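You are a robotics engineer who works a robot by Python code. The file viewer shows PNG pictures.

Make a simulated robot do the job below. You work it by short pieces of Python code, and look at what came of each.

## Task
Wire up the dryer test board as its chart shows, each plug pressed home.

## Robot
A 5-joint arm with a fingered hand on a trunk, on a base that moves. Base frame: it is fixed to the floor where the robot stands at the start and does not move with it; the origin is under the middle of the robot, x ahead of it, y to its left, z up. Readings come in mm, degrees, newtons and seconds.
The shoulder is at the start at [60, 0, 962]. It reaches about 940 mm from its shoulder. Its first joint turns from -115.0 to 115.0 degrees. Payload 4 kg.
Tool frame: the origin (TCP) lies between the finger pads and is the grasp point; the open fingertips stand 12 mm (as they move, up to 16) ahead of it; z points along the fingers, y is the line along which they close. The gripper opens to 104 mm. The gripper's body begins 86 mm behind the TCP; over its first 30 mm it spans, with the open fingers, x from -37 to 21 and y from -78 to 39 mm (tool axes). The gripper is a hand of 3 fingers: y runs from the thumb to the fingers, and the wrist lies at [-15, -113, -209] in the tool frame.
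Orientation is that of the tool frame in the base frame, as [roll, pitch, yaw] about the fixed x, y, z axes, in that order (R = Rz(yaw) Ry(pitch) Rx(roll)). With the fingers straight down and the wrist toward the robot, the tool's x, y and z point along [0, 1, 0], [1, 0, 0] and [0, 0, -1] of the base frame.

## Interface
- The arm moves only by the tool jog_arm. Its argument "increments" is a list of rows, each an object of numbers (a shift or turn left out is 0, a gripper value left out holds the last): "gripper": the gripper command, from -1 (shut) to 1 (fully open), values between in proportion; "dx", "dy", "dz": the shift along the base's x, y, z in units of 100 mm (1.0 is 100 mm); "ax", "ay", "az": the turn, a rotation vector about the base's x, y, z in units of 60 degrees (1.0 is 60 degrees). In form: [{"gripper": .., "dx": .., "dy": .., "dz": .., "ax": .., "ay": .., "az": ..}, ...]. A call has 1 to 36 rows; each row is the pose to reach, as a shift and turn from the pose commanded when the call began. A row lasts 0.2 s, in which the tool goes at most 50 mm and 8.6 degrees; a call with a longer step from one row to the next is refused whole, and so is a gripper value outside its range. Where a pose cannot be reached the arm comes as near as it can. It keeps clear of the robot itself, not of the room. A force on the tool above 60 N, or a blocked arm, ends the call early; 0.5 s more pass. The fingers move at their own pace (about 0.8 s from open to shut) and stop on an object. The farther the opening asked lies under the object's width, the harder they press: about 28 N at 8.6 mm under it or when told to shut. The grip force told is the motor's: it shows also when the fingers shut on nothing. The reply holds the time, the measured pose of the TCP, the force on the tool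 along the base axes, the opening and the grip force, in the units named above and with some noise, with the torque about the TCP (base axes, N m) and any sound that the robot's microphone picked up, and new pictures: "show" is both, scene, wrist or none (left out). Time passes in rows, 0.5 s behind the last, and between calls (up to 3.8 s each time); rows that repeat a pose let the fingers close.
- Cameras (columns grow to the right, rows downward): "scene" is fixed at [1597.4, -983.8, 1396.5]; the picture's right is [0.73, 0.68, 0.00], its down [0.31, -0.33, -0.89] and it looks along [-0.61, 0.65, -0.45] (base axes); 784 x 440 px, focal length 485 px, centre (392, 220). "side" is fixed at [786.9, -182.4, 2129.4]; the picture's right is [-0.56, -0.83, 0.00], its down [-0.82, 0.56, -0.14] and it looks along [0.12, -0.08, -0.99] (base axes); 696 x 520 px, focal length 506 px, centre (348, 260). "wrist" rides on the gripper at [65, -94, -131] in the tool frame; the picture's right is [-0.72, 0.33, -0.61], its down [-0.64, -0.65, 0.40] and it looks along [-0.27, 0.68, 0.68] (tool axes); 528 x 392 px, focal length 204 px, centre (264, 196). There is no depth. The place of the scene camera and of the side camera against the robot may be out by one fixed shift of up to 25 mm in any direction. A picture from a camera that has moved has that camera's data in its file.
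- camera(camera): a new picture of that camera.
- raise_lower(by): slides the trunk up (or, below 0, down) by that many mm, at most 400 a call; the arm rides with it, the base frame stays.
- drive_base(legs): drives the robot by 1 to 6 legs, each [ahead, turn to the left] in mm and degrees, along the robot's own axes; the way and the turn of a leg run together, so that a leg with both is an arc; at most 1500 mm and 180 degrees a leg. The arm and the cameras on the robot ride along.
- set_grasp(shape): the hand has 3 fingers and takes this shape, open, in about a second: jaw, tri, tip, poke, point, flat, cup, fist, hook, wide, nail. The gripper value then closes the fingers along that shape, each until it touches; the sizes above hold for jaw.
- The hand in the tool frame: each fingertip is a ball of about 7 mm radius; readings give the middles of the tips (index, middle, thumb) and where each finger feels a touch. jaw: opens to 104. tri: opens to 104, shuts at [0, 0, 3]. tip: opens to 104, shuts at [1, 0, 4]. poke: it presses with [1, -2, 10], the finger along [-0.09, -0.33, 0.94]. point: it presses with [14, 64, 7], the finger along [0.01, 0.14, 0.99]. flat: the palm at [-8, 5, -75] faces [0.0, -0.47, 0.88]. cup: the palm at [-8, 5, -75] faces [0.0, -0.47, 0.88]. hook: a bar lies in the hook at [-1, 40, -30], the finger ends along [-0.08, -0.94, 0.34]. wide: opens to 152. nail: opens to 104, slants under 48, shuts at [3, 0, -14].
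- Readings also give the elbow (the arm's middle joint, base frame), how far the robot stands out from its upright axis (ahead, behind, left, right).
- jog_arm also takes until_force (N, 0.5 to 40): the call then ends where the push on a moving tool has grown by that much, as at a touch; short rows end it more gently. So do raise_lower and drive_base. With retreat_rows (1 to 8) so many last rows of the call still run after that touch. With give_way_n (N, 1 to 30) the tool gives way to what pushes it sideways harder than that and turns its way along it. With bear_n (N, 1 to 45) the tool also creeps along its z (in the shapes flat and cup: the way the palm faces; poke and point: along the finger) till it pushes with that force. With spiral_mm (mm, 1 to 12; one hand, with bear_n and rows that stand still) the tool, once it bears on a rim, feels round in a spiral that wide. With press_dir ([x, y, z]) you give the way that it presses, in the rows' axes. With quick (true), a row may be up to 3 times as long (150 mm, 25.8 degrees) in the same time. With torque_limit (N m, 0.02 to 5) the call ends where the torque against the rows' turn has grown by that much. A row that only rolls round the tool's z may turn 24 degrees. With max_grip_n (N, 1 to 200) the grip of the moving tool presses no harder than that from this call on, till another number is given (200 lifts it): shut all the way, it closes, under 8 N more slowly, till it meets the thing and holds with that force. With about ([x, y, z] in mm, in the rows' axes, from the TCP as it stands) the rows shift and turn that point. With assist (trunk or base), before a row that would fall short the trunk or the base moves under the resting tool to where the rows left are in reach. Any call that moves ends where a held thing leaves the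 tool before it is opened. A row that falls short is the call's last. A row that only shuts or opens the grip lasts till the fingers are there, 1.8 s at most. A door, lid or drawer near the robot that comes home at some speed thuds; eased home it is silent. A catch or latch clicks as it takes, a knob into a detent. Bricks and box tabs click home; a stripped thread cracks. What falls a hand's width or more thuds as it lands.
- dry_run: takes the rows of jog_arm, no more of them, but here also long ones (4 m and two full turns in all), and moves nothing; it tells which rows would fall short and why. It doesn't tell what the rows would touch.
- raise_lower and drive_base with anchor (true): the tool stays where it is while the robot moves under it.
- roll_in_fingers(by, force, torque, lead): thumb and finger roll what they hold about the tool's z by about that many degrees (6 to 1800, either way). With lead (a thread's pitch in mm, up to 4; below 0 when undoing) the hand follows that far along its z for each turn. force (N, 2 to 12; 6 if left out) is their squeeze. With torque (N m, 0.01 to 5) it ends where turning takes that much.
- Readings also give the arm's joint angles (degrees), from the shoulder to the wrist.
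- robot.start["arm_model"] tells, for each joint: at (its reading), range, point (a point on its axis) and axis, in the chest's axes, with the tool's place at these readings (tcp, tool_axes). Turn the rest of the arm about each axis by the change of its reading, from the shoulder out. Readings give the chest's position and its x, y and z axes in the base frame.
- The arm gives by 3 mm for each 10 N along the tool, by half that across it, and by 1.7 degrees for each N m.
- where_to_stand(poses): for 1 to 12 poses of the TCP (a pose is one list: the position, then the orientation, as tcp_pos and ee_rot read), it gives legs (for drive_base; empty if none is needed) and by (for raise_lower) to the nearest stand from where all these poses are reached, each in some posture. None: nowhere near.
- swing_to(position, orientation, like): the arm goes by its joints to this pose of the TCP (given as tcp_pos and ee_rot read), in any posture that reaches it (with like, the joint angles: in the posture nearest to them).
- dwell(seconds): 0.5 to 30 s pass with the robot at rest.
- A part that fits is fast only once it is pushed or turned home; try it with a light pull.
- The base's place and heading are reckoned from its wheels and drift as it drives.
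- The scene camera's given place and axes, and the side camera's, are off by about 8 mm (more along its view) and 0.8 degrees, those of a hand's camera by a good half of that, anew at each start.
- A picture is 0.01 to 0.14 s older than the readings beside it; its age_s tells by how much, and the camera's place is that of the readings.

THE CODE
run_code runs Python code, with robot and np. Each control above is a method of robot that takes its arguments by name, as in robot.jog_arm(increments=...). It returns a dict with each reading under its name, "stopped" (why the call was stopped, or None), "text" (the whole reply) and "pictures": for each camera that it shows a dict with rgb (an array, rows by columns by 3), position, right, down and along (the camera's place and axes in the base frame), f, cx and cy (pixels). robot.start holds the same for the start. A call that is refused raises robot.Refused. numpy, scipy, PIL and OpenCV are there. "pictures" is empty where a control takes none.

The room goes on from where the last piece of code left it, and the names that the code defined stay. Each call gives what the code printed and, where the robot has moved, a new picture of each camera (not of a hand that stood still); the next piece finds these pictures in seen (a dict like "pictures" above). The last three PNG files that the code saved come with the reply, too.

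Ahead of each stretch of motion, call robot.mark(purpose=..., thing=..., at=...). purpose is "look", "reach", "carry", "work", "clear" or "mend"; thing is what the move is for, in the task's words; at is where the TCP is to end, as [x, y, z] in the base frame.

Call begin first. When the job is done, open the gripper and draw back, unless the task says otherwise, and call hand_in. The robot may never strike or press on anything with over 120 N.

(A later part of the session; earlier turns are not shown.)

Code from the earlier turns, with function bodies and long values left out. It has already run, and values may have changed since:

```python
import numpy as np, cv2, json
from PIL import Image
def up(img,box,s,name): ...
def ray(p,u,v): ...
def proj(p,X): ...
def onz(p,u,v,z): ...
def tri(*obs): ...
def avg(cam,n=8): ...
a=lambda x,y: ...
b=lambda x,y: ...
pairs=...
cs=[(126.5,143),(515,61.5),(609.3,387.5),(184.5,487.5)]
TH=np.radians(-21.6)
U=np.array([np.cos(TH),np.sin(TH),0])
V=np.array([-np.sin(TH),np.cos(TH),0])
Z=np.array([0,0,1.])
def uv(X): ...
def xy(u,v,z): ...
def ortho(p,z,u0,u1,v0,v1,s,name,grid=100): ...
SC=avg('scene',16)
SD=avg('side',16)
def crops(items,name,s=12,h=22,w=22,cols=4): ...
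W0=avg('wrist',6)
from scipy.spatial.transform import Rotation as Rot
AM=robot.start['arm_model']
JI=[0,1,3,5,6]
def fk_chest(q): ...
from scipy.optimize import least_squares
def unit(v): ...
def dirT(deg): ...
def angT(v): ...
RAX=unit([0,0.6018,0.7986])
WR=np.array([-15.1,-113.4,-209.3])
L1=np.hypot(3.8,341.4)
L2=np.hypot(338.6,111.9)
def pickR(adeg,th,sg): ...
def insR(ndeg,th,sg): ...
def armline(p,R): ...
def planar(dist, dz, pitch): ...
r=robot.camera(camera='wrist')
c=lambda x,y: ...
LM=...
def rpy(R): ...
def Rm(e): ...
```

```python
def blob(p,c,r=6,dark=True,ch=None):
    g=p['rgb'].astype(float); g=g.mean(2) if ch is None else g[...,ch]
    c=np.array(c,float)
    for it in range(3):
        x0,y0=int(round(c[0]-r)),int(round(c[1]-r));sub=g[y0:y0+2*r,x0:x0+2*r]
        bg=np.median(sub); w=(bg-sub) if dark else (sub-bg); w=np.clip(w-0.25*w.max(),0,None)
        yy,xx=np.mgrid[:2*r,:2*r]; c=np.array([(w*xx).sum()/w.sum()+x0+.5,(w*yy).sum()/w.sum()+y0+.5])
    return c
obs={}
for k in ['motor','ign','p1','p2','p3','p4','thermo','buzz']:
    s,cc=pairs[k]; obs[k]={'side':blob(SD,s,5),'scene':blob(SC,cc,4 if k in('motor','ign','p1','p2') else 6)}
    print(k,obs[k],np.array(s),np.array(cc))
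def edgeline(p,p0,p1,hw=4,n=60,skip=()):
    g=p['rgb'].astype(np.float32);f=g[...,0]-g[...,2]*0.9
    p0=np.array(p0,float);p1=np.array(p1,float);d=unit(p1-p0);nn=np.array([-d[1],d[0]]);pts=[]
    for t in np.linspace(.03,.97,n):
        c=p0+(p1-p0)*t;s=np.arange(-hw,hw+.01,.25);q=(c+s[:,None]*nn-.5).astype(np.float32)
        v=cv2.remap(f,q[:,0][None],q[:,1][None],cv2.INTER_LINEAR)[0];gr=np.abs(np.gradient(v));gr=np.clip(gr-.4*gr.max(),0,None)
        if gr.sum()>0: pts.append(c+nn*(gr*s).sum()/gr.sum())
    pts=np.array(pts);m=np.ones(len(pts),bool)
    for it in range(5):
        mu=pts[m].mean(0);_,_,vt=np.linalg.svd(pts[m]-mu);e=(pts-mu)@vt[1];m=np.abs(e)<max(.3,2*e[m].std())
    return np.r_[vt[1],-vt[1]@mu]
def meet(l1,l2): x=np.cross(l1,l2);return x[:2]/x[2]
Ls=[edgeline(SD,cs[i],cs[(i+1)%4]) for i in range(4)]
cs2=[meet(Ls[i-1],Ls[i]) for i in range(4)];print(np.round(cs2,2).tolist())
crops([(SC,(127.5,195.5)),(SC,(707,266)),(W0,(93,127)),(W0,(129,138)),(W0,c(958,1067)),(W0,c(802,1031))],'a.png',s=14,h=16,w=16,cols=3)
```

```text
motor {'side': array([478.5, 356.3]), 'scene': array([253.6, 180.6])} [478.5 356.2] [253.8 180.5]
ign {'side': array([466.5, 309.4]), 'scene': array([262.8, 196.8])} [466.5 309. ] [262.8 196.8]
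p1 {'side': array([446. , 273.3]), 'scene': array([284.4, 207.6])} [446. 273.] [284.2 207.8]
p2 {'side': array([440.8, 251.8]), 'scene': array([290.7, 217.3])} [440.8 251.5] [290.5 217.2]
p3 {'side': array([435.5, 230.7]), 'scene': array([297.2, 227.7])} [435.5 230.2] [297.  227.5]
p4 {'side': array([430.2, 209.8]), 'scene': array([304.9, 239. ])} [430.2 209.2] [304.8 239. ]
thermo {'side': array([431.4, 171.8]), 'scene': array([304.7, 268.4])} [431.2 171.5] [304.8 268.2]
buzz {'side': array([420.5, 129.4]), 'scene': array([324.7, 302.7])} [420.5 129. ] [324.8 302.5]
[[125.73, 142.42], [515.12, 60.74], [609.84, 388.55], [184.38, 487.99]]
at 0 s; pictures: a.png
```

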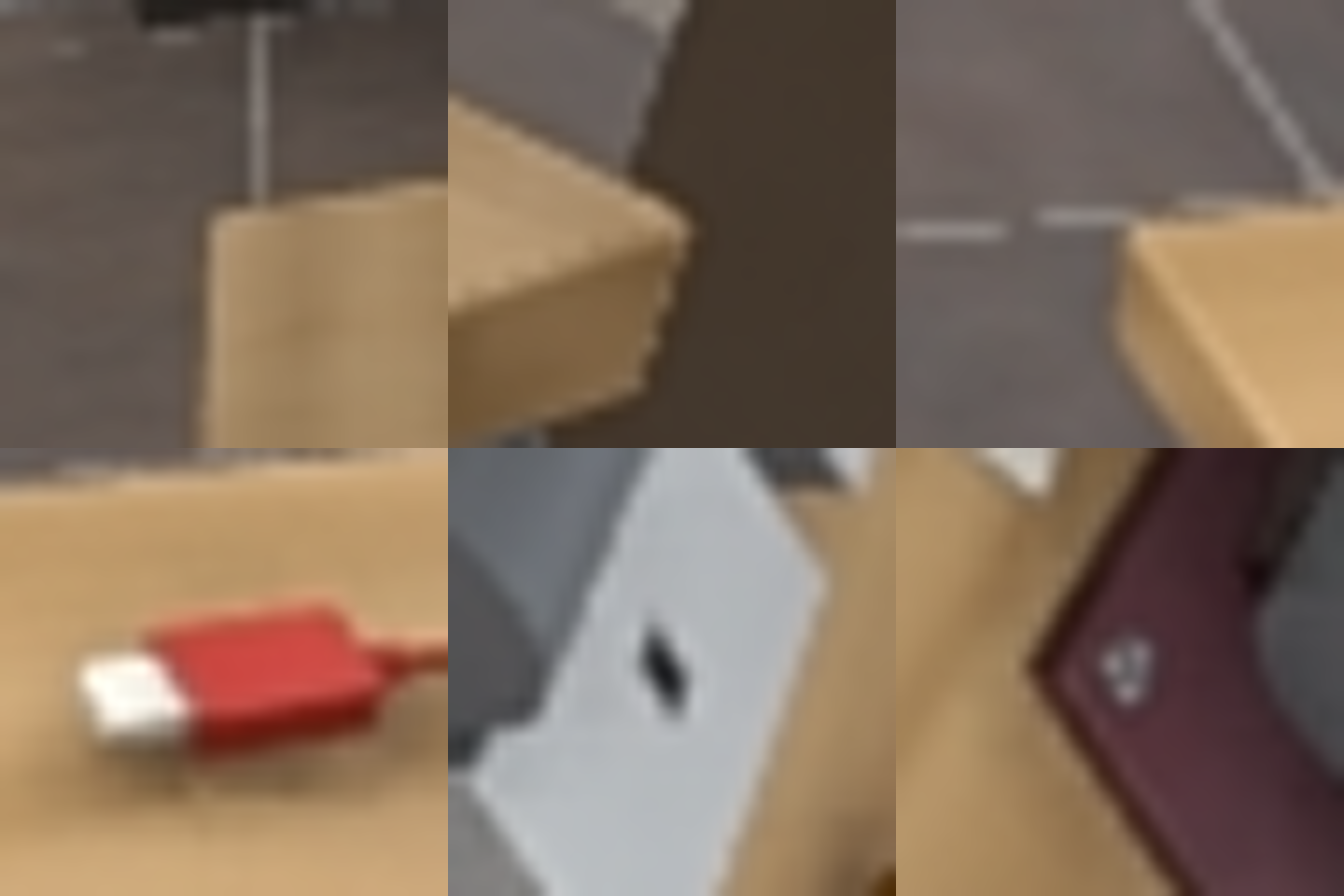

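```python
def camadj(p,x):
    R=Rot.from_rotvec(np.radians(x[3:6])).as_matrix();q=dict(p)
    A=np.stack([p['right'],p['down'],p['along']],1);uu,_,vt=np.linalg.svd(A);A=R@(uu@vt)
    q['position']=np.array(p['position'])+x[:3];q['right'],q['down'],q['along']=A.T;return q
obs['motor']['wrist']=blob(W0,c(958,1067),4);obs['ign']['wrist']=blob(W0,c(1011,931),3)
obs['c0']={'side':cs2[0],'scene':(708.3,266.1)};obs['c1']={'side':cs2[1]};obs['c2']={'side':cs2[2],'scene':(127.1,195.2)};obs['c3']={'side':cs2[3],'wrist':(93.6,127.3)}
obs['chartTL']={'side':(183,351),'scene':(493.5,81.3),'wrist':c(797,31)};obs['chartTR']={'side':(146.8,141),'scene':(633,121.3),'wrist':c(1019,39)}
obs['sA']={'side':a(378,1321),'wrist':c(802,1031)};obs['sB']={'side':a(577,1273),'wrist':c(912,1194)}
obs['sC']={'side':a(112,236),'scene':b(1094,696)};obs['sD']={'side':a(299,195),'scene':b(797,786)}
obs['redA']={'side':(199-15+(1185-960)/16,461-15+(715-480)/16),'wrist':(131.7,137.4)}
names=list(obs);cams0={'side':SD,'scene':SC,'wrist':W0}
X0=np.array([onz(SD,*obs[k]['side'],1158 if 'chart' in k else 920) for k in names])
def res(x):
    cam={'side':camadj(SD,x[0:6]),'scene':camadj(SC,x[6:12]),'wrist':camadj(W0,x[12:18])};sh=x[18:21];th=x[21]
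    X=dict(zip(names,x[22:].reshape(-1,3)));r=[]
    for k in names:
        for cn,q in obs[k].items(): r+=list((proj(cam[cn],X[k])-q)/.4)
    for i in (0,6): r+=list((x[i:i+3]-sh)/5)+list(x[i+3:i+6]/.5)
    r+=list(x[12:15]/3)+list(x[15:18]/.3)+list(sh/12)
    Uu=np.array([np.cos(th),np.sin(th),0]);Vv=np.array([-np.sin(th),np.cos(th),0])
    def same(ks,d,s=.3):
        v=np.array([X[k]@d for k in ks]);r.extend((v-v.mean())/s)
    for g in (['c0','c1','c2','c3'],['motor','ign','thermo','buzz'],['p1','p2','p3','p4'],['sA','sB','sC','sD'],['chartTL','chartTR']): same(g,Z)
    for g in (['c0','c3'],['c1','c2'],['motor','ign','thermo','buzz'],['p1','p2','p3','p4']): same(g,Vv)
    for g in (['c0','c1'],['c2','c3']): same(g,Uu)
    r.append((X['redA'][2]-X['c3'][2]-15)/1.5)
    return np.array(r)
s=least_squares(res,np.r_[np.zeros(21),TH,X0.ravel()]);x=s.x;print(s.cost,np.degrees(x[21]));print(np.round(x[:21],2).tolist())
TH=x[21];U=np.array([np.cos(TH),np.sin(TH),0]);V=np.array([-np.sin(TH),np.cos(TH),0])
WM={k:uv(p) for k,p in zip(names,x[22:].reshape(-1,3))}
for k in WM: print(k,WM[k])
FIX={'side':x[0:6].copy(),'scene':x[6:12].copy()}
cov=np.linalg.inv(s.jac.T@s.jac);print('sd redA',np.sqrt(np.diag(cov))[-3:])
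SDa=camadj(SD,FIX['side']);SCa=camadj(SC,FIX['scene']);ZT=WM['c0'][2]
Wa=camadj(W0,x[12:18])
for n,pt in {'leg':(268,728),'shelf1':(278,715),'shelf2':(560,1150)}.items(): print(n,[uv(onz(Wa,pt[0]/3,pt[1]/3,z)) for z in (0,100,200)])
for xx,y in [(430,262),(590,147),(780,130),(950,215)]: print([onz(SDa,280+xx/5,430+y/5,z)[:2].round() for z in (50,100,150)])
```

```text
8.467505822801236 -21.29815493828709
[2.17, -1.4, -24.61, -0.04, 0.1, 0.42, 2.01, -4.83, -24.16, 0.32, 0.05, 0.21, -0.12, 0.18, 1.4, 0.07, -0.18, -0.13, 1.93, -2.87, -22.44]
motor [ 680.9 -168.3  916.3]
ign [ 791.2 -168.3  916.3]
p1 [ 883.9 -140.9  922.5]
p2 [ 936.4 -141.   922.5]
p3 [ 988.2 -141.   922.5]
p4 [1040.6 -140.9  922.6]
thermo [1132.9 -168.2  916.3]
buzz [1243.4 -168.2  916.3]
c0 [1388.   559.8  873.1]
c1 [1388.  -463.5  873.1]
c2 [ 535.7 -463.5  873.1]
c3 [535.7 559.9 873.1]
chartTL [ 834.   423.5 1140.2]
chartTR [1255.7  422.7 1140.4]
sA [620.1 -77.6 888.2]
sB [ 621.2 -198.   888.2]
sC [1304.2  -77.4  888.1]
sD [1304.9 -198.5  888.2]
redA [589.5 514.  886.8]
sd redA [3.7 4.  4.3]
leg [array([536.5, 525.2,   0. ]), array([523.5, 503.2, 100. ]), array([510.5, 481.1, 200. ])]
shelf1 [array([557.1, 538.6,   0. ]), array([542.5, 515.6, 100. ]), array([528. , 492.5, 200. ])]
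shelf2 [array([ 548.9, -347. ,    0. ]), array([ 535. , -303.9,  100. ]), array([ 521. , -260.8,  200. ])]
[array([271.,  77.]), array([283.,  71.]), array([296.,  64.])]
[array([272., -74.]), array([284., -77.]), array([297., -79.])]
[array([ 200., -204.]), array([ 214., -203.]), array([ 228., -203.])]
[array([  75., -276.]), array([  92., -274.]), array([ 110., -272.])]
at 0 s; pictures: none, as the robot has not moved
```

```python
ST=dict(robot.start); CMD=None
def upd(r,cmd=None):
    global ST,CMD
    ST=r; CMD=cmd if cmd is not None else (np.array(r['tcp_pos'],float),Rm(r['ee_rot'])); return r
upd(ST)
def chest(st=None):
    st=st or ST; A=np.array(st['chest axes']).T; uu,_,vt=np.linalg.svd(A); return np.array(st['chest position'],float),uu@vt
def fk(q,ch=None):
    c0,A=ch or chest(); p,R,pts=fk_chest(q); uu,_,vt=np.linalg.svd(R); return c0+A@p,A@uu@vt,[c0+A@k for k in pts]
PH0=np.degrees(np.arctan2(.7984,.6021))-(AM['at'][1]+AM['at'][3]+AM['at'][5])
def pitch_of(q): return q[1]+q[3]+q[5]+PH0
def q7(x): return np.array([x[0],x[1],0,x[2],0,x[3],x[4]])
def ik_pr(p,pitch,roll,ch=None,seed=None):
    # TCP position + hand pitch + roll -> joints (None if out of reach)
    ch=ch or chest(); pc=ch[1].T@(np.asarray(p,float)-ch[0]); q=np.array([0,0,0,90,0,pitch-90-PH0,roll],float); q[0]=AM['at'][0]
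    t,R,pts=fk_chest(q); off=t-pts[3]; d=pc-np.array([60,-.1,.1])
    rho=np.sqrt(max(d[0]**2+d[1]**2-(off[1]+1.4)**2,1)); az=np.arctan2(d[1],d[0])-np.arctan2(off[1]+1.4,rho)
    pl=planar(rho-off[0],d[2]-off[2],pitch)
    if pl is None: return None
    return np.array([AM['at'][0]-np.degrees(az),pl[0],0,pl[1],0,pl[2],roll])
def ok(q,m=0): return q is not None and all(AM['range'][i][0]+m<=q[i]<=AM['range'][i][1]-m for i in JI) and q[3]>18
def pr_of(p,R,ch=None):
    # nearest (pitch, roll) for a wished pose; also the turn that is left over
    ch=ch or chest(); w=np.asarray(p)+R@WR; sh=ch[0]+ch[1]@np.array([60,0,0.]); d=unit([*(w-sh)[:2],0]); r=R@RAX
    pitch=np.degrees(np.arctan2(-r[2],r@d))
    def Rof(x):
        q=np.array([AM['at'][0],0,0,90,0,x[0]-90-PH0,x[1]]);t,Rc,pts=fk_chest(q);off=t-pts[3]
        dd=ch[1].T@(np.asarray(p)-ch[0])-np.array([60,-.1,.1]);rho=np.sqrt(dd[0]**2+dd[1]**2-(off[1]+1.4)**2);az=np.arctan2(dd[1],dd[0])-np.arctan2(off[1]+1.4,rho)
        return ch[1]@Rot.from_rotvec([0,0,az]).as_matrix()@Rc
    best=min(((Rot.from_matrix(Rof([pitch,ro])@R.T).magnitude(),ro) for ro in range(-170,171,20)))[1]
    s=least_squares(lambda x:Rot.from_matrix(Rof(x)@R.T).as_rotvec(),[pitch,best])
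    return s.x[0],s.x[1],np.degrees(uv(s.fun))
def chest_at(u,v,h,z):
    hh=np.radians(h)+TH; return xy(u,v,z),Rot.from_rotvec([0,0,hh]).as_matrix()
def base_uv(st=None):
    x,y,h=(st or ST)['robot x, y, heading']; return np.array([*uv([x,y,0])[:2],h-np.degrees(TH)])
print(base_uv(),uv(chest()[0]))
q=ik_pr(ST['tcp_pos'],pitch_of(ST['joint angles']),ST['joint angles'][6]);print(q,fk(q)[0])
pA=xy(589.5,514,882)
for th in (44,46,48):
  R=pickR(180,th,1);w,d,el=armline(pA,R)
  for D in (650,660):
    sh=uv(w+D*d);cen=sh[:2]-60*np.array([np.cos(np.radians(5)),np.sin(np.radians(5))])
    for zc in (1190,1220):
        ch=chest_at(*cen,5,zc);pi,ro,e=pr_of(pA,R,ch);print(th,D,cen,zc,ik_pr(pA,pi,ro,ch),ik_pr(pA+40*Z,pi,ro,ch),e)
```

```text
[ 3.4  4.1 21.4] [ -1.    0.4 962. ]
[-0.1 -5.2  0.  82.8  0.  65.5  0.2] [ 517.1   16.7 1206.6]
44 650 [223.7 144.3] 1190 [-42.5  78.8   0.   46.9   0.  109.3 122. ] [-42.5  73.3   0.   50.9   0.  110.7 122. ] [-0.  -0.   0.1]
44 650 [223.7 144.3] 1220 [-42.5  83.5   0.   42.6   0.  108.9 122. ] [-42.5  77.4   0.   48.    0.  109.6 122. ] [-0.  -0.   0.1]
44 660 [216.9 136.9] 1190 [-42.5  81.6   0.   41.    0.  112.3 122. ] [-42.5  75.9   0.   45.6   0.  113.4 122. ] [-0.  -0.1  0.1]
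44 660 [216.9 136.9] 1220 [-42.5  86.7   0.   35.8   0.  112.4 122. ] [-42.5  80.1   0.   42.3   0.  112.5 122. ] [-0.  -0.1  0.1]
46 650 [221. 152.] 1190 [-41.5  79.5   0.   46.3   0.  110.5 120.3] [-41.5  74.    0.   50.5   0.  111.9 120.3] [-0.  -0.   0.1]
46 650 [221. 152.] 1220 [-41.5  84.3   0.   41.8   0.  110.2 120.3] [-41.5  78.    0.   47.5   0.  110.8 120.3] [-0.  -0.   0.1]
46 660 [214.1 144.8] 1190 [-41.5  82.4   0.   40.3   0.  113.7 120.3] [-41.5  76.5   0.   45.2   0.  114.6 120.3] [-0.  -0.   0.1]
46 660 [214.1 144.8] 1220 [-41.5  87.6   0.   34.7   0.  113.9 120.3] [-41.5  80.8   0.   41.7   0.  113.8 120.3] [-0.  -0.   0.1]
48 650 [218.8 159.4] 1190 [-40.6  80.2   0.   45.6   0.  111.8 118.5] [-40.6  74.6   0.   50.    0.  113.1 118.5] [-0.  -0.   0.1]
48 650 [218.8 159.4] 1220 [-40.6  85.1   0.   40.9   0.  111.7 118.5] [-40.6  78.8   0.   46.9   0.  112.1 118.5] [-0.  -0.   0.1]
48 660 [211.7 152.2] 1190 [-40.6  83.2   0.   39.5   0.  115.  118.5] [-40.6  77.2   0.   44.7   0.  115.8 118.5] [-0.  -0.   0.1]
48 660 [211.7 152.2] 1220 [-40.6  88.6   0.   33.6   0.  115.5 118.5] [-40.6  81.6   0.   41.    0.  115.1 118.5] [-0.  -0.   0.1]
at 0 s; pictures: none, as the robot has not moved
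```

```python
def run_legs(s,legs,n=1):
    u,v,h=s;out=[]
    for L,t in legs:
        for i in range(n):
            l=L/n;tt=np.radians(t/n);ch_=l*np.sinc(tt/2/np.pi);m=np.radians(h)+tt/2
            u+=ch_*np.cos(m);v+=ch_*np.sin(m);h+=t/n;out.append((u,v,h))
    return np.array(out)
def biarc(s,e,sign=1):
    def f(x): return run_legs(s,[(x[0],x[1]),(x[0],e[2]-s[2]-x[1])])[-1][:2]-np.array(e[:2])
    r=least_squares(f,[sign*np.hypot(e[0]-s[0],e[1]-s[1])/2,0]);x=r.x
    return [[float(x[0]),float(x[1])],[float(x[0]),float(e[2]-s[2]-x[1])]]
FOOT=np.array([[290*np.cos(t),290*np.sin(t)] for t in np.radians(np.arange(0,360,5))]+[[xx,yy] for xx in np.linspace(-100,100,9) for yy in (-326,326)])
def clearance(path,boxes=((535,1388,-464,560),)):
    best=1e9
    for u,v,h in path:
        c_,s_=np.cos(np.radians(h)),np.sin(np.radians(h));P=FOOT@np.array([[c_,s_],[-s_,c_]])+[u,v]
        for (u0,u1,v0,v1) in boxes:
            du=np.maximum(u0-P[:,0],P[:,0]-u1);dv=np.maximum(v0-P[:,1],P[:,1]-v1)
            d=np.where((du>0)&(dv>0),np.hypot(du,dv),np.maximum(du,dv));best=min(best,d.min())
    return best
def show(r):
    print('stopped:',r['stopped'],'| t',r['time'],'| tcp(uv)',uv(r['tcp_pos']),'rot',r['ee_rot'],'F',r['wrist_force'],'M',r['moment'],'w',r['grip_width'],'f',r['finger_force'])
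    print('   q',r['joint angles'],'base',base_uv(r),'chest z',r['chest position'][2],'tips',r['fingertips'],{k:v for k,v in r.items() if k not in robot.start})
legs=biarc(base_uv(),(218,146,8));print(legs,clearance(run_legs(base_uv(),legs,10)))
robot.mark(purpose='reach',thing='red lead',at=[float(k) for k in pA])
r=upd(robot.set_grasp(shape='tip'));show(r)
r=upd(robot.raise_lower(by=255));show(r)
r=upd(robot.drive_base(legs=legs));show(r);print(r['text'])
```

```text
[[131.2361079772829, 30.804960024282323], [131.2361079772829, -44.203114962569416]] 27.17666016446219
stopped: None | t 0.9 | tcp(uv) [ 475.7  203.4 1206.6] rot [180.0, -0.2, 90.1] F [-0.6, 0.1, 0.0] M [0.03, -0.01, -0.01] w 102.9 f 0.0
   q [-0.2, -5.6, 0.0, 83.4, 0.0, 65.3, 0.2] base [ 3.4  4.1 21.4] chest z 962.0 tips [[0.2, 57.7, 3.3], [-9.0, -2.4, -41.9], [0.6, -58.7, 2.3]] {}
stopped: None | t 4.6 | tcp(uv) [ 475.7  202.3 1459.8] rot [180.0, -0.2, 90.1] F [0.1, -0.9, -0.4] M [0.03, 0.0, -0.01] w 103.6 f 0.0
   q [-0.2, -5.7, 0.0, 83.5, 0.0, 65.1, 0.2] base [ 3.4  4.1 21.4] chest z 1216.9 tips [[0.4, 58.0, 2.4], [-9.1, -2.9, -47.2], [0.5, -59.9, 2.4]] {}
stopped: None | t 8.8 | tcp(uv) [ 725.9  211.7 1460.2] rot [-180.0, -0.1, 75.1] F [-0.5, 0.1, 0.2] M [-0.04, 0.01, 0.01] w 103.6 f 0.0
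   q [-0.2, -5.6, 0.0, 83.4, 0.0, 65.2, 0.2] base [215.3 133.5   6.2] chest z 1217.7 tips [[0.4, 58.0, 2.4], [-9.1, -2.9, -47.2], [0.5, -59.9, 2.4]] {}
time: 8.8
tcp_pos: [753.2, -66.4, 1460.2]
ee_rot: [-180.0, -0.1, 75.1]
wrist_force: [-0.5, 0.1, 0.2]
moment: [-0.04, 0.01, 0.01]
grip_width: 103.6
finger_force: 0.0
shape: tip
fingertips: [[0.4, 58.0, 2.4], [-9.1, -2.9, -47.2], [0.5, -59.9, 2.4]]
joint angles: [-0.2, -5.6, 0.0, 83.4, 0.0, 65.2, 0.2]
elbow: [309.2, 32.1, 1564.1]
trunk travel left (down, up): [-730.0, 260.0]
robot x, y, heading: [249.1, 46.2, -15.1]
stands out: [584.0, 286.0, 326.0, 326.0]
chest position: [251.1, 50.6, 1217.7]
chest axes: [[0.9656, -0.2601, -0.0003], [0.2601, 0.9656, 0.0], [0.0003, 0.0, 1.0]]
at 9 s; pictures: scene, wrist, side
```

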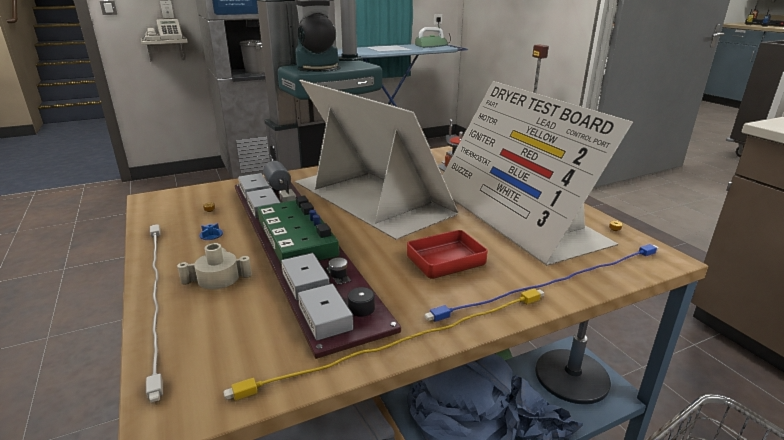

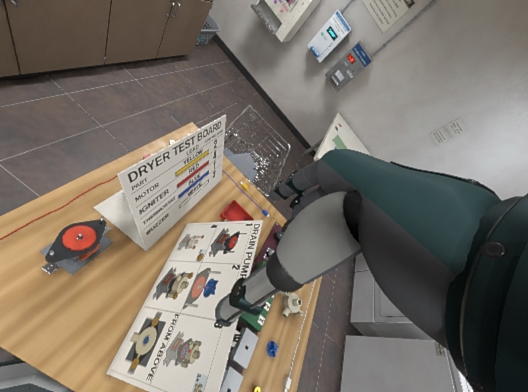

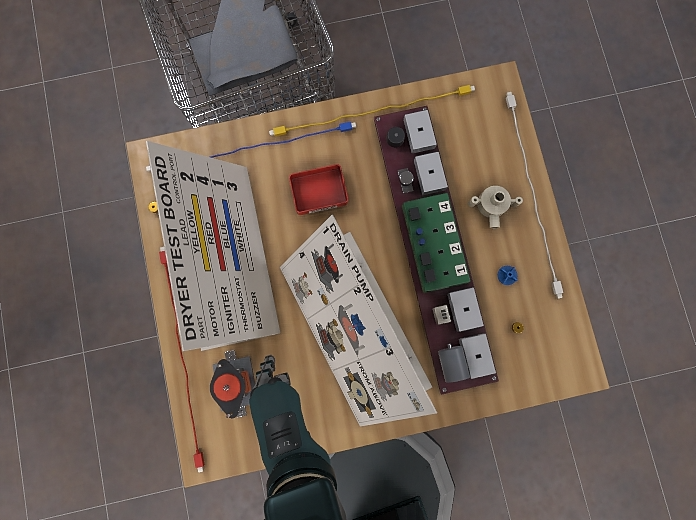

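```python
from scipy.interpolate import PchipInterpolator
def base_uv(st=None):
    c0,A=chest(st); return np.array([*uv(c0)[:2],angT(A[:,0])])
def cur():
    p,R=CMD; pi,ro,e=pr_of(p,R); return p.copy(),pi,ro
def gval(w): return float(np.clip(w/52-1,-1,1))
GRIP=1.0
def plan(wps,v=40,w=7.5,nmax=36,ease=True):
    # wps: list of (p,pitch,roll,grip or None); smooth path from the commanded pose
    p,pi,ro=cur();K=[np.r_[p,pi,ro,GRIP]]
    for wp in wps: K.append(np.r_[wp[0],wp[1],wp[2],K[-1][5] if len(wp)<4 or wp[3] is None else wp[3]])
    K=np.array(K);d=np.diff(K,axis=0);seg=np.maximum(np.maximum(np.linalg.norm(d[:,:3],axis=1)/v,np.hypot(d[:,3],d[:,4])/w),1e-3)
    T=np.r_[0,np.cumsum(seg)];f=PchipInterpolator(T,K);tt=np.linspace(0,T[-1],200);P=f(tt);Rs=[]
    ch=chest()
    def pose(k):
        q=ik_pr(k[:3],k[3],k[4],ch)
        if q is None: raise ValueError(f'out of reach {uv(k[:3])} pitch {k[3]:.0f}')
        return q,fk(q,ch)[1]
    Rs=Rot.from_matrix([pose(k)[1] for k in P])
    cost=np.maximum(np.linalg.norm(np.diff(P[:,:3],axis=0),axis=1)/v,np.degrees((Rs[1:]*Rs[:-1].inv()).magnitude())/w)+1e-9
    S=np.r_[0,np.cumsum(cost)];n=int(np.ceil(S[-1]+(1.0 if ease and S[-1]>2 else 0)));n=max(n,1)
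    wt=np.ones(n)
    if ease and S[-1]>2: wt[0]=wt[-1]=.5
    ss=np.cumsum(wt)/wt.sum()*S[-1];out=[]
    for k in f(np.interp(ss,S,tt)):
        q,R=pose(k);out.append((k[:3],R,float(k[5]),q))
    return out
def rows_of(path,cmd=None):
    p0,R0=cmd or CMD;rows=[]
    for p,R,g,q in path:
        d=(p-p0)/100;rv=np.degrees(Rot.from_matrix(R@R0.T).as_rotvec())/60
        rows.append(dict(dx=float(d[0]),dy=float(d[1]),dz=float(d[2]),ax=float(rv[0]),ay=float(rv[1]),az=float(rv[2]),gripper=float(np.clip(g,-1,1))))
    return rows
def go(path,**kw):
    global GRIP
    for i in range(0,len(path),36):
        part=path[i:i+36];r=robot.jog_arm(increments=rows_of(part),**kw);GRIP=part[-1][2]
        upd(r,None if (r['stopped'] or 'bear_n' in kw) else (part[-1][0].copy(),part[-1][1].copy()))
        if r['stopped']: break
    show(r);print('   cmd-meas',uv(part[-1][0]-np.array(r['tcp_pos'])),np.degrees(uv(Rot.from_matrix(part[-1][1]@Rm(r['ee_rot']).T).as_rotvec())))
    return r
def describe(path,every=3):
    print(len(path),'rows; all in range:',all(ok(k[3]) for k in path))
    for k in path[::every]+[path[-1]]:
        print(uv(k[0]),'wrist',uv(k[0]+k[1]@WR),'cam',uv(k[0]+k[1]@np.array([65,-94,-131.])),'q',k[3][JI],'g %.2f'%k[2])
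R=pickR(180,46,1);pi,ro,e=pr_of(pA,R);print(pi,ro,e,ik_pr(pA,pi,ro))
path=plan([(xy(620,470,1230),105,75,gval(70)),(xy(592,514,1040),135,112,gval(50)),(pA+45*Z,pi,ro,gval(46))],v=45,w=8)
describe(path);print(robot.dry_run(increments=rows_of(path))['text'])
up(seen['side']['rgb'],(200,330,400,520),5,'a.png')
```

```text
146.28398734317832 120.54966329073842 [-0.2 -0.2  0.5] [-40.8  88.4   0.   32.8   0.  115.1 120.5]
18 rows; all in range: True
[ 718.3  231.1 1452.3] wrist [ 617.4  197.6 1665.8] cam [ 625.4  282.1 1590.1] q [-2.6 -5.3 83.9 67.   4.3] g 0.97
[ 674.8  340.3 1389.2] wrist [ 640.9  293.3 1620.6] cam [ 640.4  385.1 1553.6] q [-15.9   1.1  84.5  76.7  29.7] g 0.76
[ 639.3  426.  1304.3] wrist [ 668.2  399.8 1539.6] cam [ 668.9  485.5 1465. ] q [-26.8  12.8  83.3  84.4  55.5] g 0.53
[ 617.2  475.9 1216.1] wrist [ 690.5  487.6 1442.8] cam [ 696.2  553.3 1350.2] q [-33.4  26.9  78.9  91.8  78.5] g 0.31
[ 599.3  505.7 1120.2] wrist [ 703.4  562.3 1327.2] cam [ 711.7  594.7 1218.6] q [-38.2  43.2  71.1  99.6  99.9] g 0.09
[590.7 514.1 993.8] wrist [ 720.   614.6 1167.3] cam [ 723.8  608.4 1053.8] q [-40.5  66.1  55.5 108.5 116.3] g -0.08
[589.5 514.  927. ] wrist [ 728.   629.2 1083.4] cam [727.9 609.4 971.4] q [-40.8  80.6  40.8 114.9 120.5] g -0.12
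every row is in reach
fingertips at the last pose, as now bent (base frame): [[713.0, 210.0, 926.0], [762.0, 257.0, 967.0], [755.0, 321.0, 926.0]]
at 9 s; pictures: scene, wrist, side, a.png
```

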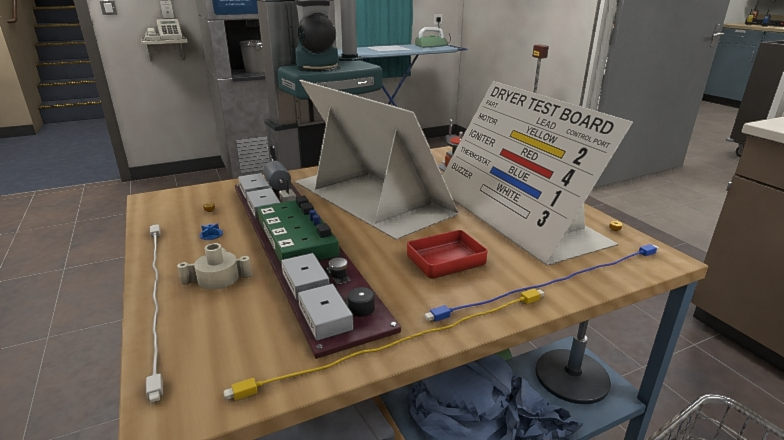

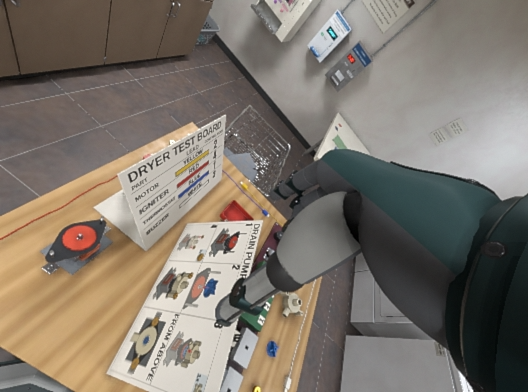

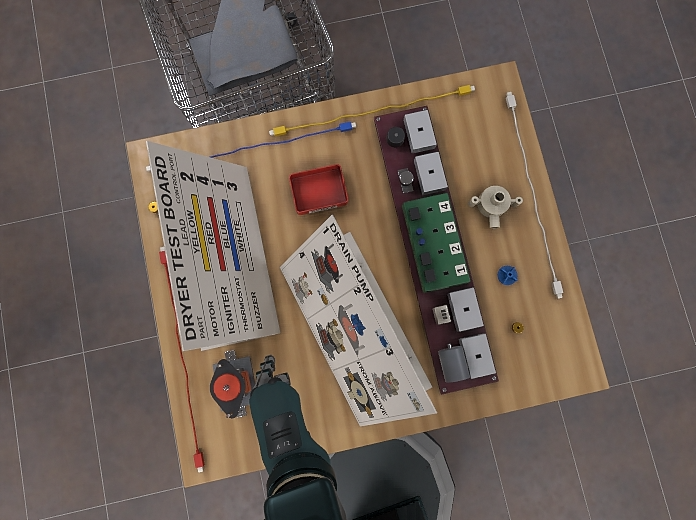

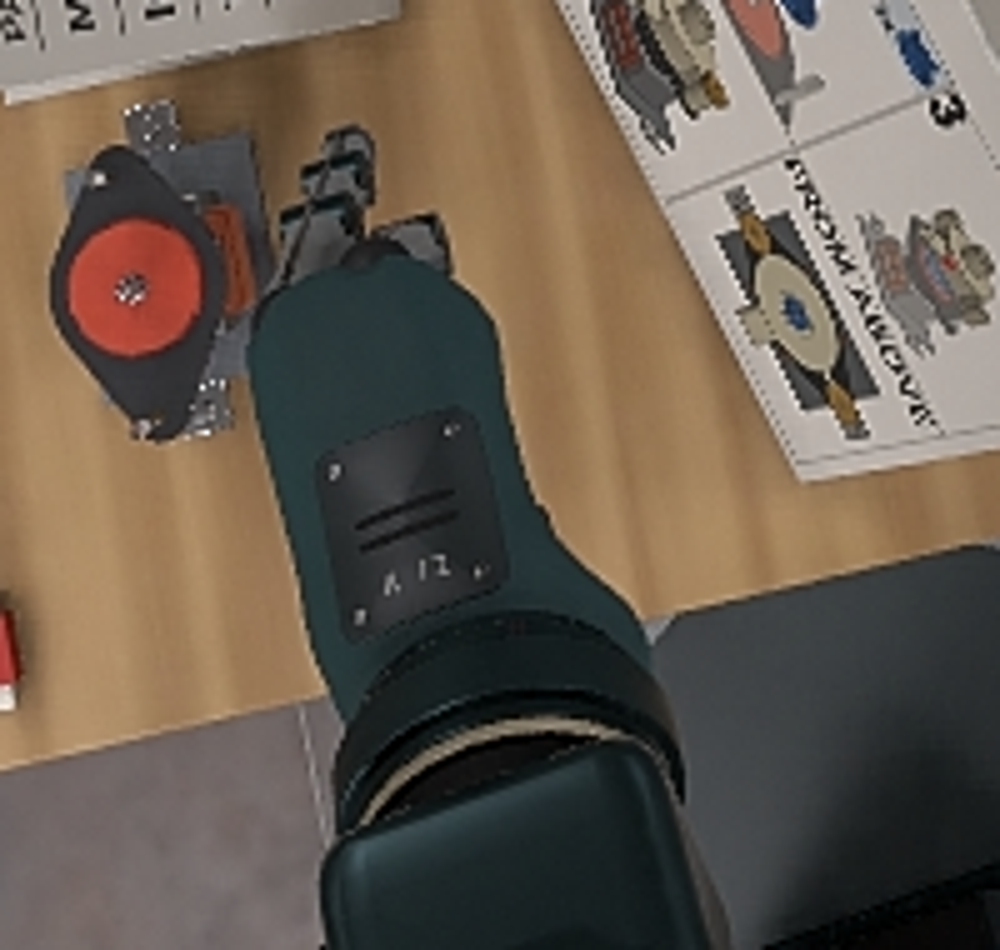

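```python
R=pickR(180,44,1);pi,ro,e=pr_of(pA,R);print(pi,ro,e,ik_pr(pA,pi,ro))
path=plan([(xy(620,470,1230),105,75,gval(70)),(xy(592,514,1040),135,112,gval(50)),(pA+45*Z,pi,ro,gval(46))],v=45,w=8)
r=go(path)
VIEWS=[]
def look(n=6,tag=''):
    ims=[];ps=[]
    for i in range(n):
        p=robot.camera(camera='wrist')['pictures']['wrist'];ims.append(p['rgb'].astype(float));ps.append(p)
    q=dict(ps[-1]);q['rgb']=np.clip(np.mean(ims,0),0,255).astype(np.uint8)
    for k in ('position','right','down','along'): q[k]=np.mean([p[k] for p in ps],0)
    q['st']=ST;q['tag']=tag;q['spread']=np.std([p['position'] for p in ps],0);VIEWS.append(q);return q
W=look(tag='red pre');print(W['spread'],W['position'])
up(W['rgb'],(150,110,350,290),6,'a.png')
```

```text
144.91834092472828 121.84613879878906 [ 0.1  0.1 -0.1] [-40.9  85.9   0.   37.1   0.  112.  121.8]
stopped: None | t 13.6 | tcp(uv) [588.1 510.6 927.7] rot [-179.5, 44.3, -21.3] F [0.7, 0.1, 0.1] M [0.01, 0.0, -0.01] w 46.3 f 0.1
   q [-40.4, 77.7, 0.0, 45.5, 0.0, 111.6, 121.4] base [215.3 138.5   6.2] chest z 1217.7 tips [[0.7, 30.2, 4.9], [-9.5, -3.9, -48.6], [0.0, -30.4, 2.6]] {"joints allow a turn about the tool's z of": [0.0, 0.0]}
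   cmd-meas [ 1.4  3.4 -0.7] [-0.3 -0.2  0.2]
[0. 0. 0.] [897.3 297.1 977.6]
at 14 s; pictures: scene, wrist, side, a.png
```

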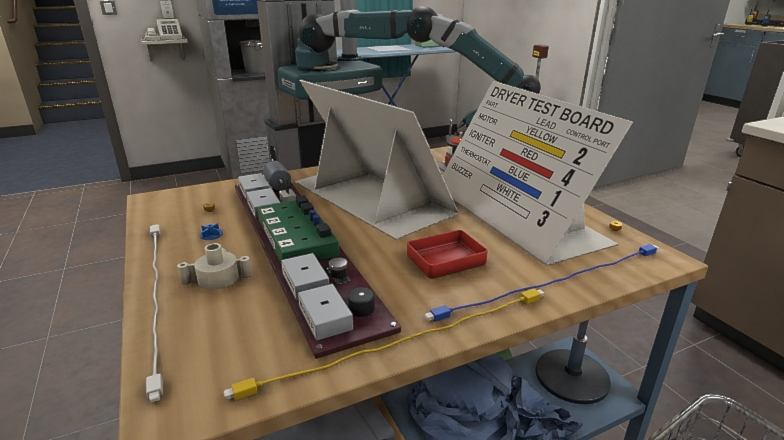

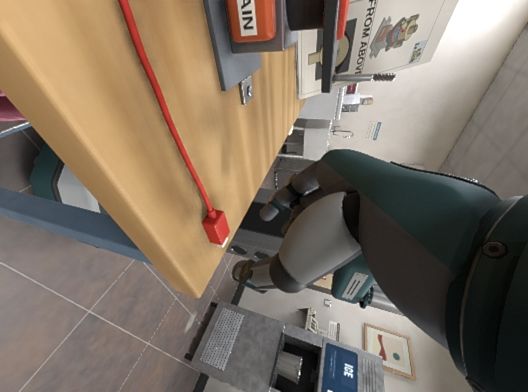

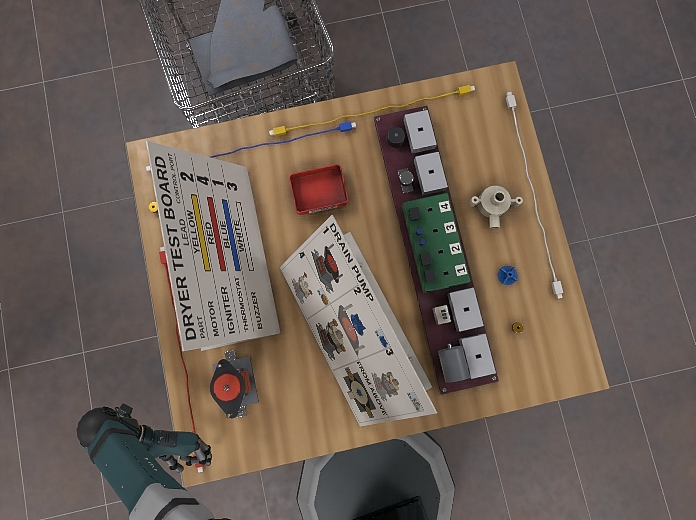

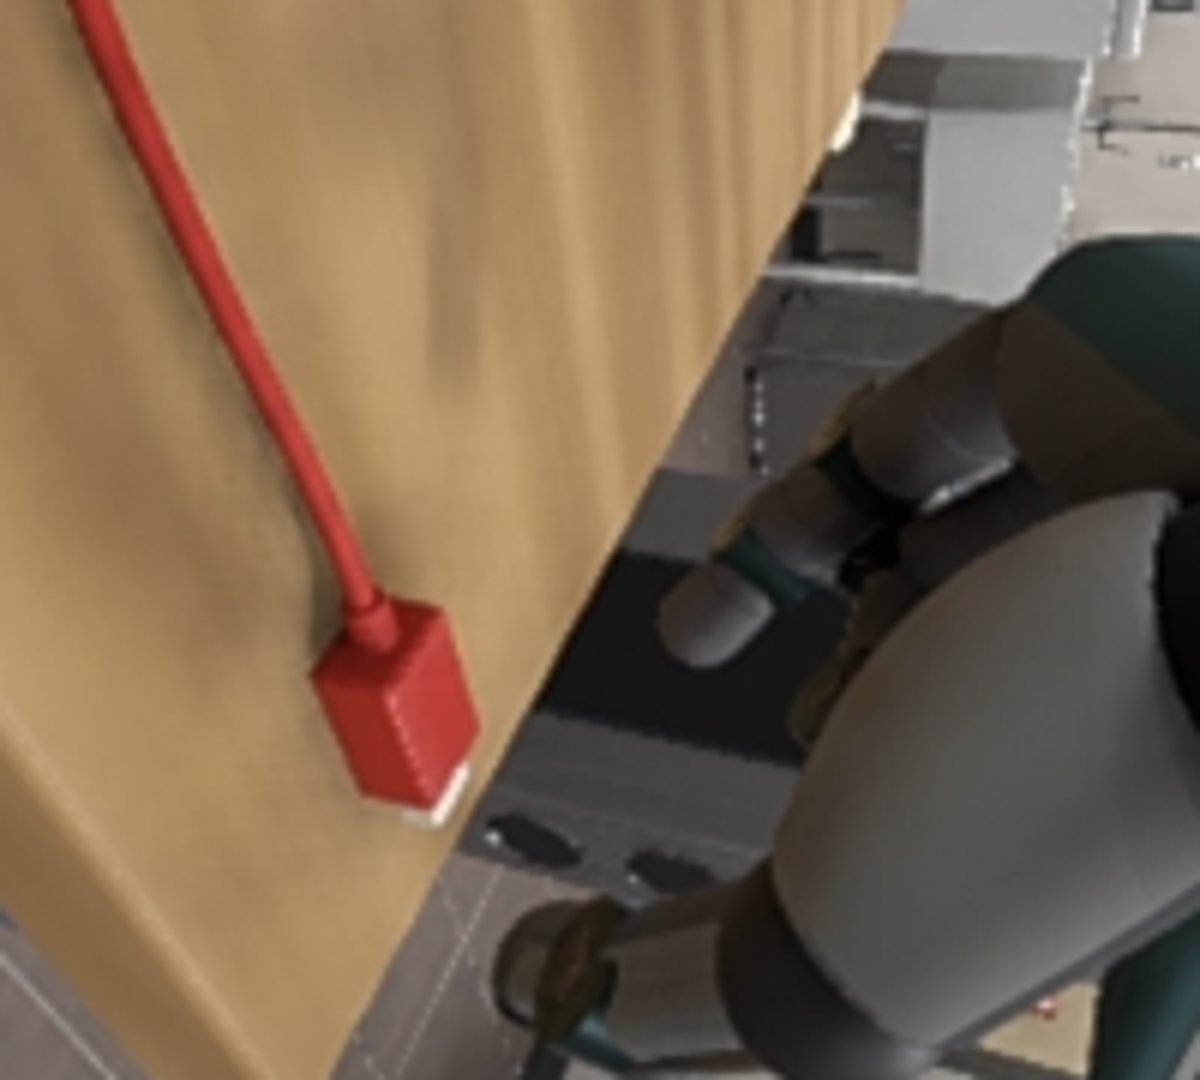

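```python
def camR(p):
    A=np.stack([p['right'],p['down'],p['along']],1);uu,_,vt=np.linalg.svd(A);return uu@vt
for p,st in ((W0,robot.start),(W,ST)):
    Rt=Rm(st['ee_rot']);print(np.round(Rt.T@(p['position']-np.array(st['tcp_pos'])),2).tolist(),np.round(Rt.T@camR(p),4).tolist())
def overlay(p,box,s,name,lines=(),circles=(),pts=(),gain=1.0):
    x0,y0,x1,y1=[int(k) for k in box]
    im=cv2.getRectSubPix(p['rgb'],(x1-x0,y1-y0),((x0+x1-1)/2,(y0+y1-1)/2))
    im=cv2.resize(im,None,fx=s,fy=s,interpolation=cv2.INTER_CUBIC)
    if gain!=1: im=(255*(im/255.)**(1/gain)).astype(np.uint8)
    f=lambda q:tuple(int(round(k)) for k in ((np.asarray(q)-[x0,y0])*s-.5)*16)
    for a_,b_,col in lines: cv2.line(im,f(a_),f(b_),col,1,cv2.LINE_AA,4)
    for c_,r_,col in circles: cv2.circle(im,f(c_),int(r_*s*16),col,1,cv2.LINE_AA,4)
    for c_,col in pts: cv2.circle(im,f(c_),32,col,-1,cv2.LINE_AA,4)
    if name: Image.fromarray(im).save(name)
    return im
def ball(p,X,r=7):
    X=np.asarray(X);return proj(p,X),p['f']*r/((X-p['position'])@p['along'])
Rt=Rm(ST['ee_rot']);tp=np.array(ST['tcp_pos'])
circ=[(*ball(W,tp+Rt@np.array(t)),(0,255,0)) for t in ST['fingertips']]
def boxlines(p,c0,R,dims,col=(0,255,255)):
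    S=np.array([[i,j,k] for i in(-1,1) for j in(-1,1) for k in(-1,1)]);q=proj(p,c0+(S*np.array(dims)/2)@R.T)
    return [(q[i],q[j],col) for i in range(8) for j in range(i) if np.abs(S[i]-S[j]).sum()==2]
def plugR(adeg): a_=dirT(adeg);return np.stack([a_,np.cross(Z,a_),Z],1)
overlay(W,(170,170,320,310),9,'a.png',boxlines(W,xy(589.5,514,880),plugR(180),(29,18,15)),circ,[(proj(W,xy(*WM['c3'])),(255,0,255))],gain=1.5)
```

```text
[66.42, -95.69, -130.67] [[-0.7181, -0.6416, -0.2696], [0.3255, -0.6521, 0.6848], [-0.6152, 0.4039, 0.6771]]
[65.34, -93.31, -132.68] [[-0.7195, -0.6409, -0.2676], [0.3266, -0.6523, 0.684], [-0.6129, 0.4047, 0.6786]]
at 14 s; pictures: a.png
```

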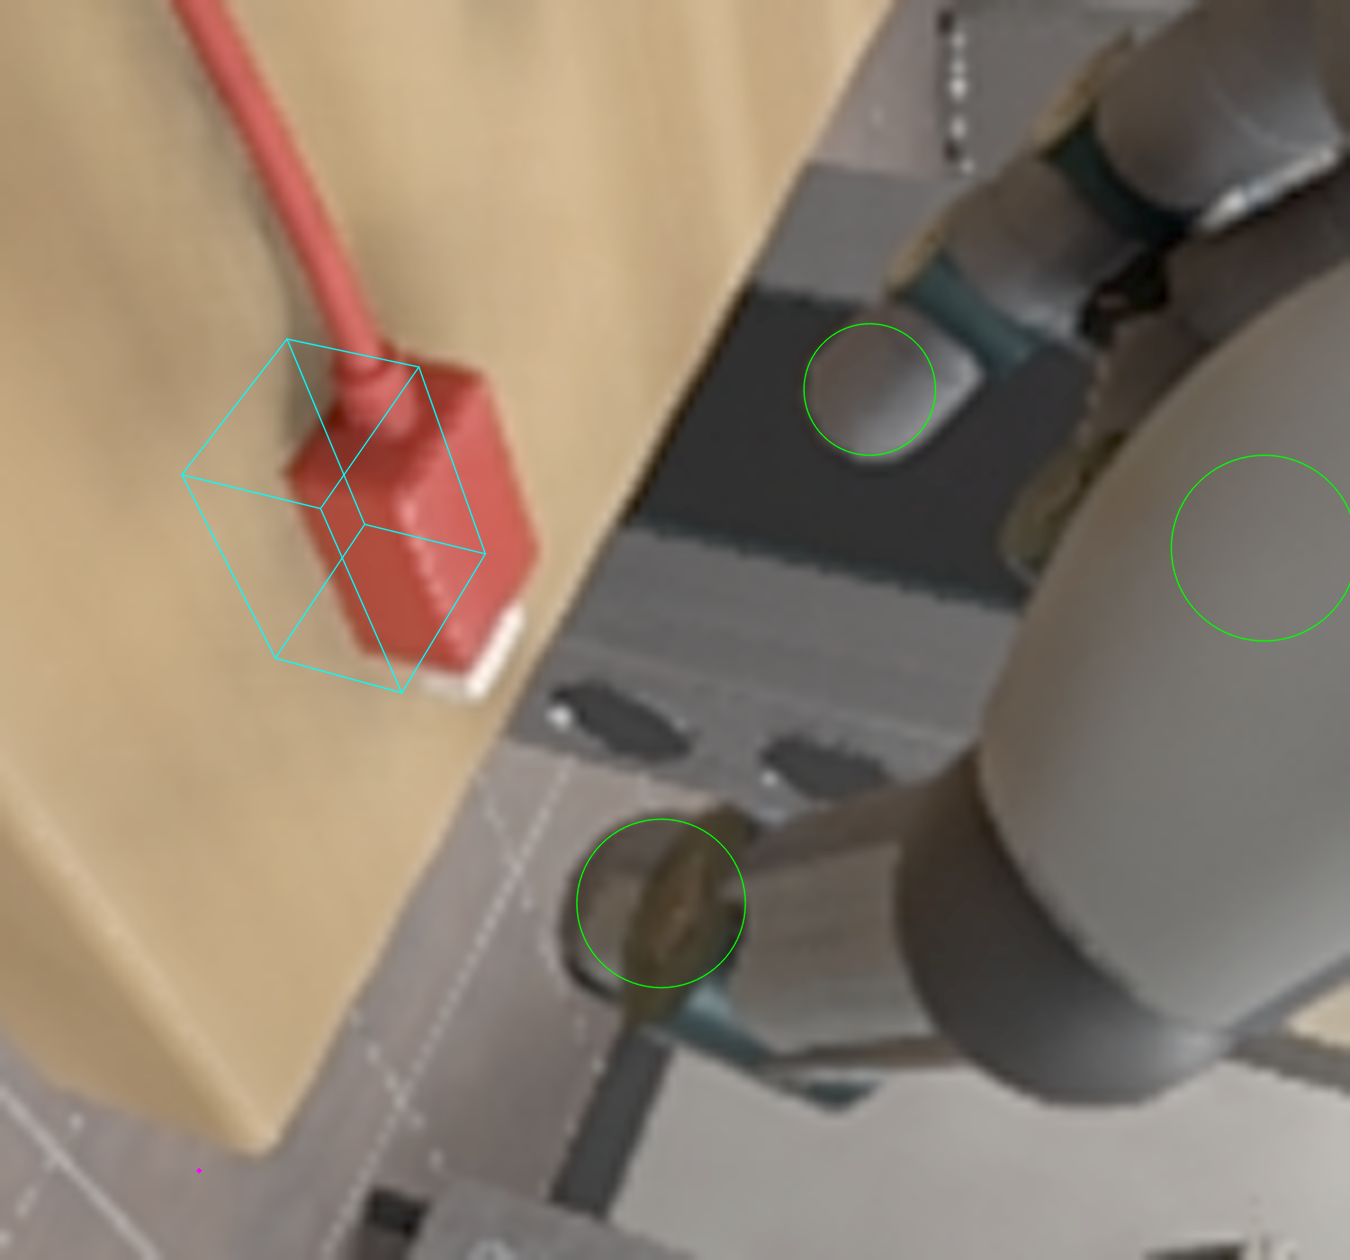

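```python
SG=np.array([[i,j,k] for i in(-1,1) for j in(-1,1) for k in(-1,1)])
EDG=[(i,j) for i in range(8) for j in range(i) if np.abs(SG[i]-SG[j]).sum()==2]
def vis_edges(p,c0,R,dims):
    camp=R.T@(p['position']-c0);out=[]
    for i,j in EDG:
        n=sum(1 for ax in range(3) if SG[i][ax]==SG[j][ax] and camp[ax]*SG[i][ax]>dims[ax]/2)
        if n: out.append((i,j,n))
    return out
def vlines(p,c0,R,dims,col=(0,255,255)):
    q=proj(p,c0+(SG*np.array(dims)/2)@R.T);return [(q[i],q[j],col) for i,j,n in vis_edges(p,c0,R,dims)]
def fit_pts(obsl,model,x0,prior=None):
    # obsl: (cam, local point fn(x)->3D, pixel)
    def f(x):
        r=[(proj(p,model(x,k))-np.array(px)) for p,k,px in obsl];r=np.concatenate(r)/.5
        return np.r_[r,prior(x)] if prior else r
    return least_squares(f,x0)
def cr(cx,cy,x,y,s=11,w=22,col=0,row=0): return (cx-w+(x-col*2*w*s)/s,cy-w+(y-row*2*w*s)/s)
def boxmodel(x,k): return xy(x[0],x[1],x[2])+plugR(x[3])@(np.array(k)*np.array(x[4:7])/2)
wA=[((-1,-1,1),(160,122)),((-1,1,1),(315,84)),((1,1,1),(314,247)),((1,-1,1),(157,298)),((1,1,-1),(341,322)),((-1,1,-1),(342,160))]
s=fit_pts([(SCa,k,cr(154,388,*q)) for k,q in wA],boxmodel,[1275,-420,880,0,29,18,15],lambda x:[(x[2]-x[6]/2-ZT)*5]);print('white A',s.x,s.cost)
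yA=[((1,-1,1),(1108,194)),((-1,-1,1),(1350,119)),((-1,1,1),(1384,198)),((1,1,1),(1134,282)),((1,1,-1),(1150,367)),((-1,1,-1),(1391,283))]
s=fit_pts([(SCa,k,cr(241,389,*q,col=2)) for k,q in yA],boxmodel,[1335,-315,880,270,29,18,15],lambda x:[(x[2]-x[6]/2-ZT)*5]);print('yellow A',s.x,s.cost)
w6=lambda x,y:(150+x/6,110+y/6)
rA=[((-1,1,1),(443,609)),((-1,-1,1),(385,682)),((-1,-1,-1),(310,676)),((1,1,1),(481,725)),((1,-1,1),(431,813)),((1,-1,-1),(361,797))]
for zt in (873,877,881):
    s=fit_pts([(W,k,w6(*q)) for k,q in rA],boxmodel,[589,514,880,180,29,18,15],lambda x:[(x[2]-x[6]/2-zt)*5]);print('red A',zt,s.x,s.cost,'corner',uv(onz(W,170+265/9,170+1158/9,zt-1)))
```

```text
white A [1276.5 -420.3  879.3   -2.1   29.5   17.7   12.5] 1.425568435163528
yellow A [1333.1 -311.5  880.   271.6   29.1   15.2   13.8] 0.678180532160214
red A 873 [577.3 503.4 879.5 178.6  30.4  18.1  12.9] 6.381825888512671 corner [521.9 553.4 872. ]
red A 877 [583.  507.2 883.2 178.6  29.2  17.4  12.4] 6.3818258885127666 corner [529.7 555.2 876. ]
red A 881 [588.8 511.  887.  178.6  28.1  16.7  11.9] 6.381825888512727 corner [537.5 557.1 880. ]
at 14 s; pictures: none, as the robot has not moved
```

```python
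def line_rows(segs,grip=None):
    # segs: list of (shift vector from start, step mm); orientation held (only what the first joint forces)
    p0,R0=CMD;p,pi,ro=cur();out=[];last=np.zeros(3)
    for sg in segs:
        d,step=np.asarray(sg[0],float),sg[1];g=GRIP if len(sg)<3 else sg[2];g0=out[-1][2] if out else GRIP
        n=max(1,int(np.ceil(np.linalg.norm(d-last)/step-1e-6)))
        for i in range(1,n+1):
            pp=p0+last+(d-last)*i/n;q=ik_pr(pp,pi,ro);out.append((pp,fk(q)[1],g0+(g-g0)*i/n,q))
        last=d
    return out
tp=np.array(ST['tcp_pos']);d=xy(587.2,509,897)-tp
path=line_rows([(d,5,gval(38)),(d-12*Z,1.2,gval(38))]);print(len(path),path[-1][3])
r=go(path,until_force=2.0);print(r['text'])
W=look(tag='red touch')
def tipcirc(W):
    st=W['st'];Rt=Rm(st['ee_rot']);tp=np.array(st['tcp_pos']);return [(*ball(W,tp+Rt@np.array(st['fingertips'][i])),(0,255,0)) for i in (0,2)]
overlay(W,(190,170,330,300),9,'a.png',vlines(W,xy(585,509,885),plugR(179),(29,17,13)),tipcirc(W),gain=1.5);
```

```text
17 [-40.8  84.9   0.   38.7   0.  111.3 121.8]
stopped: stopped in row 15: the force on the tool changed by as much as was asked; the commanded pose now lies on the row's line, as far along as the tool got | t 17.2 | tcp(uv) [589.3 511.2 890.8] rot [-179.5, 44.3, -21.3] F [-0.7, 0.5, 2.3] M [-0.04, 0.0, 0.0] w 37.0 f 0.0
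   q [-40.5, 83.4, 0.0, 40.5, 0.0, 111.0, 121.5] base [215.1 138.4   6.3] chest z 1217.7 tips [[-0.7, 25.5, 4.0], [-9.5, -4.3, -47.2], [-0.5, -27.0, 2.5]] {'touch': [[2.6, 28.3, 11.1], None, None], "joints allow a turn about the tool's z of": [0.0, 0.0], 'stopped in row 15': "the force on the tool changed by as much as was asked; the commanded pose now lies on the row's line, as far along as the tool got"}
   cmd-meas [-0.7  1.3 -6.5] [-0.3 -0.2  0.1]
time: 17.2
tcp_pos: [734.7, 262.2, 890.8]
ee_rot: [-179.5, 44.3, -21.3]
wrist_force: [-0.7, 0.5, 2.3]
moment: [-0.04, 0.0, 0.0]
grip_width: 37.0
finger_force: 0.0
shape: tip
fingertips: [[-0.7, 25.5, 4.0], [-9.5, -4.3, -47.2], [-0.5, -27.0, 2.5]]
touch: [[2.6, 28.3, 11.1], -, -]
joint angles: [-40.5, 83.4, 0.0, 40.5, 0.0, 111.0, 121.5]
elbow: [615.4, 183.1, 1218.6]
joints allow a turn about the tool's z of: [0.0, 0.0]
trunk travel left (down, up): [-731.0, 259.0]
robot x, y, heading: [249.1, 46.2, -15.0]
stands out: [625.0, 286.0, 490.0, 326.0]
chest position: [250.7, 50.8, 1217.7]
chest axes: [[0.9657, -0.2596, 0.0001], [0.2596, 0.9657, -0.0001], [-0.0001, 0.0001, 1.0]]
stopped in row 15: the force on the tool changed by as much as was asked; the commanded pose now lies on the row's line, as far along as the tool got
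at 17 s; pictures: scene, wrist, side, a.png
```

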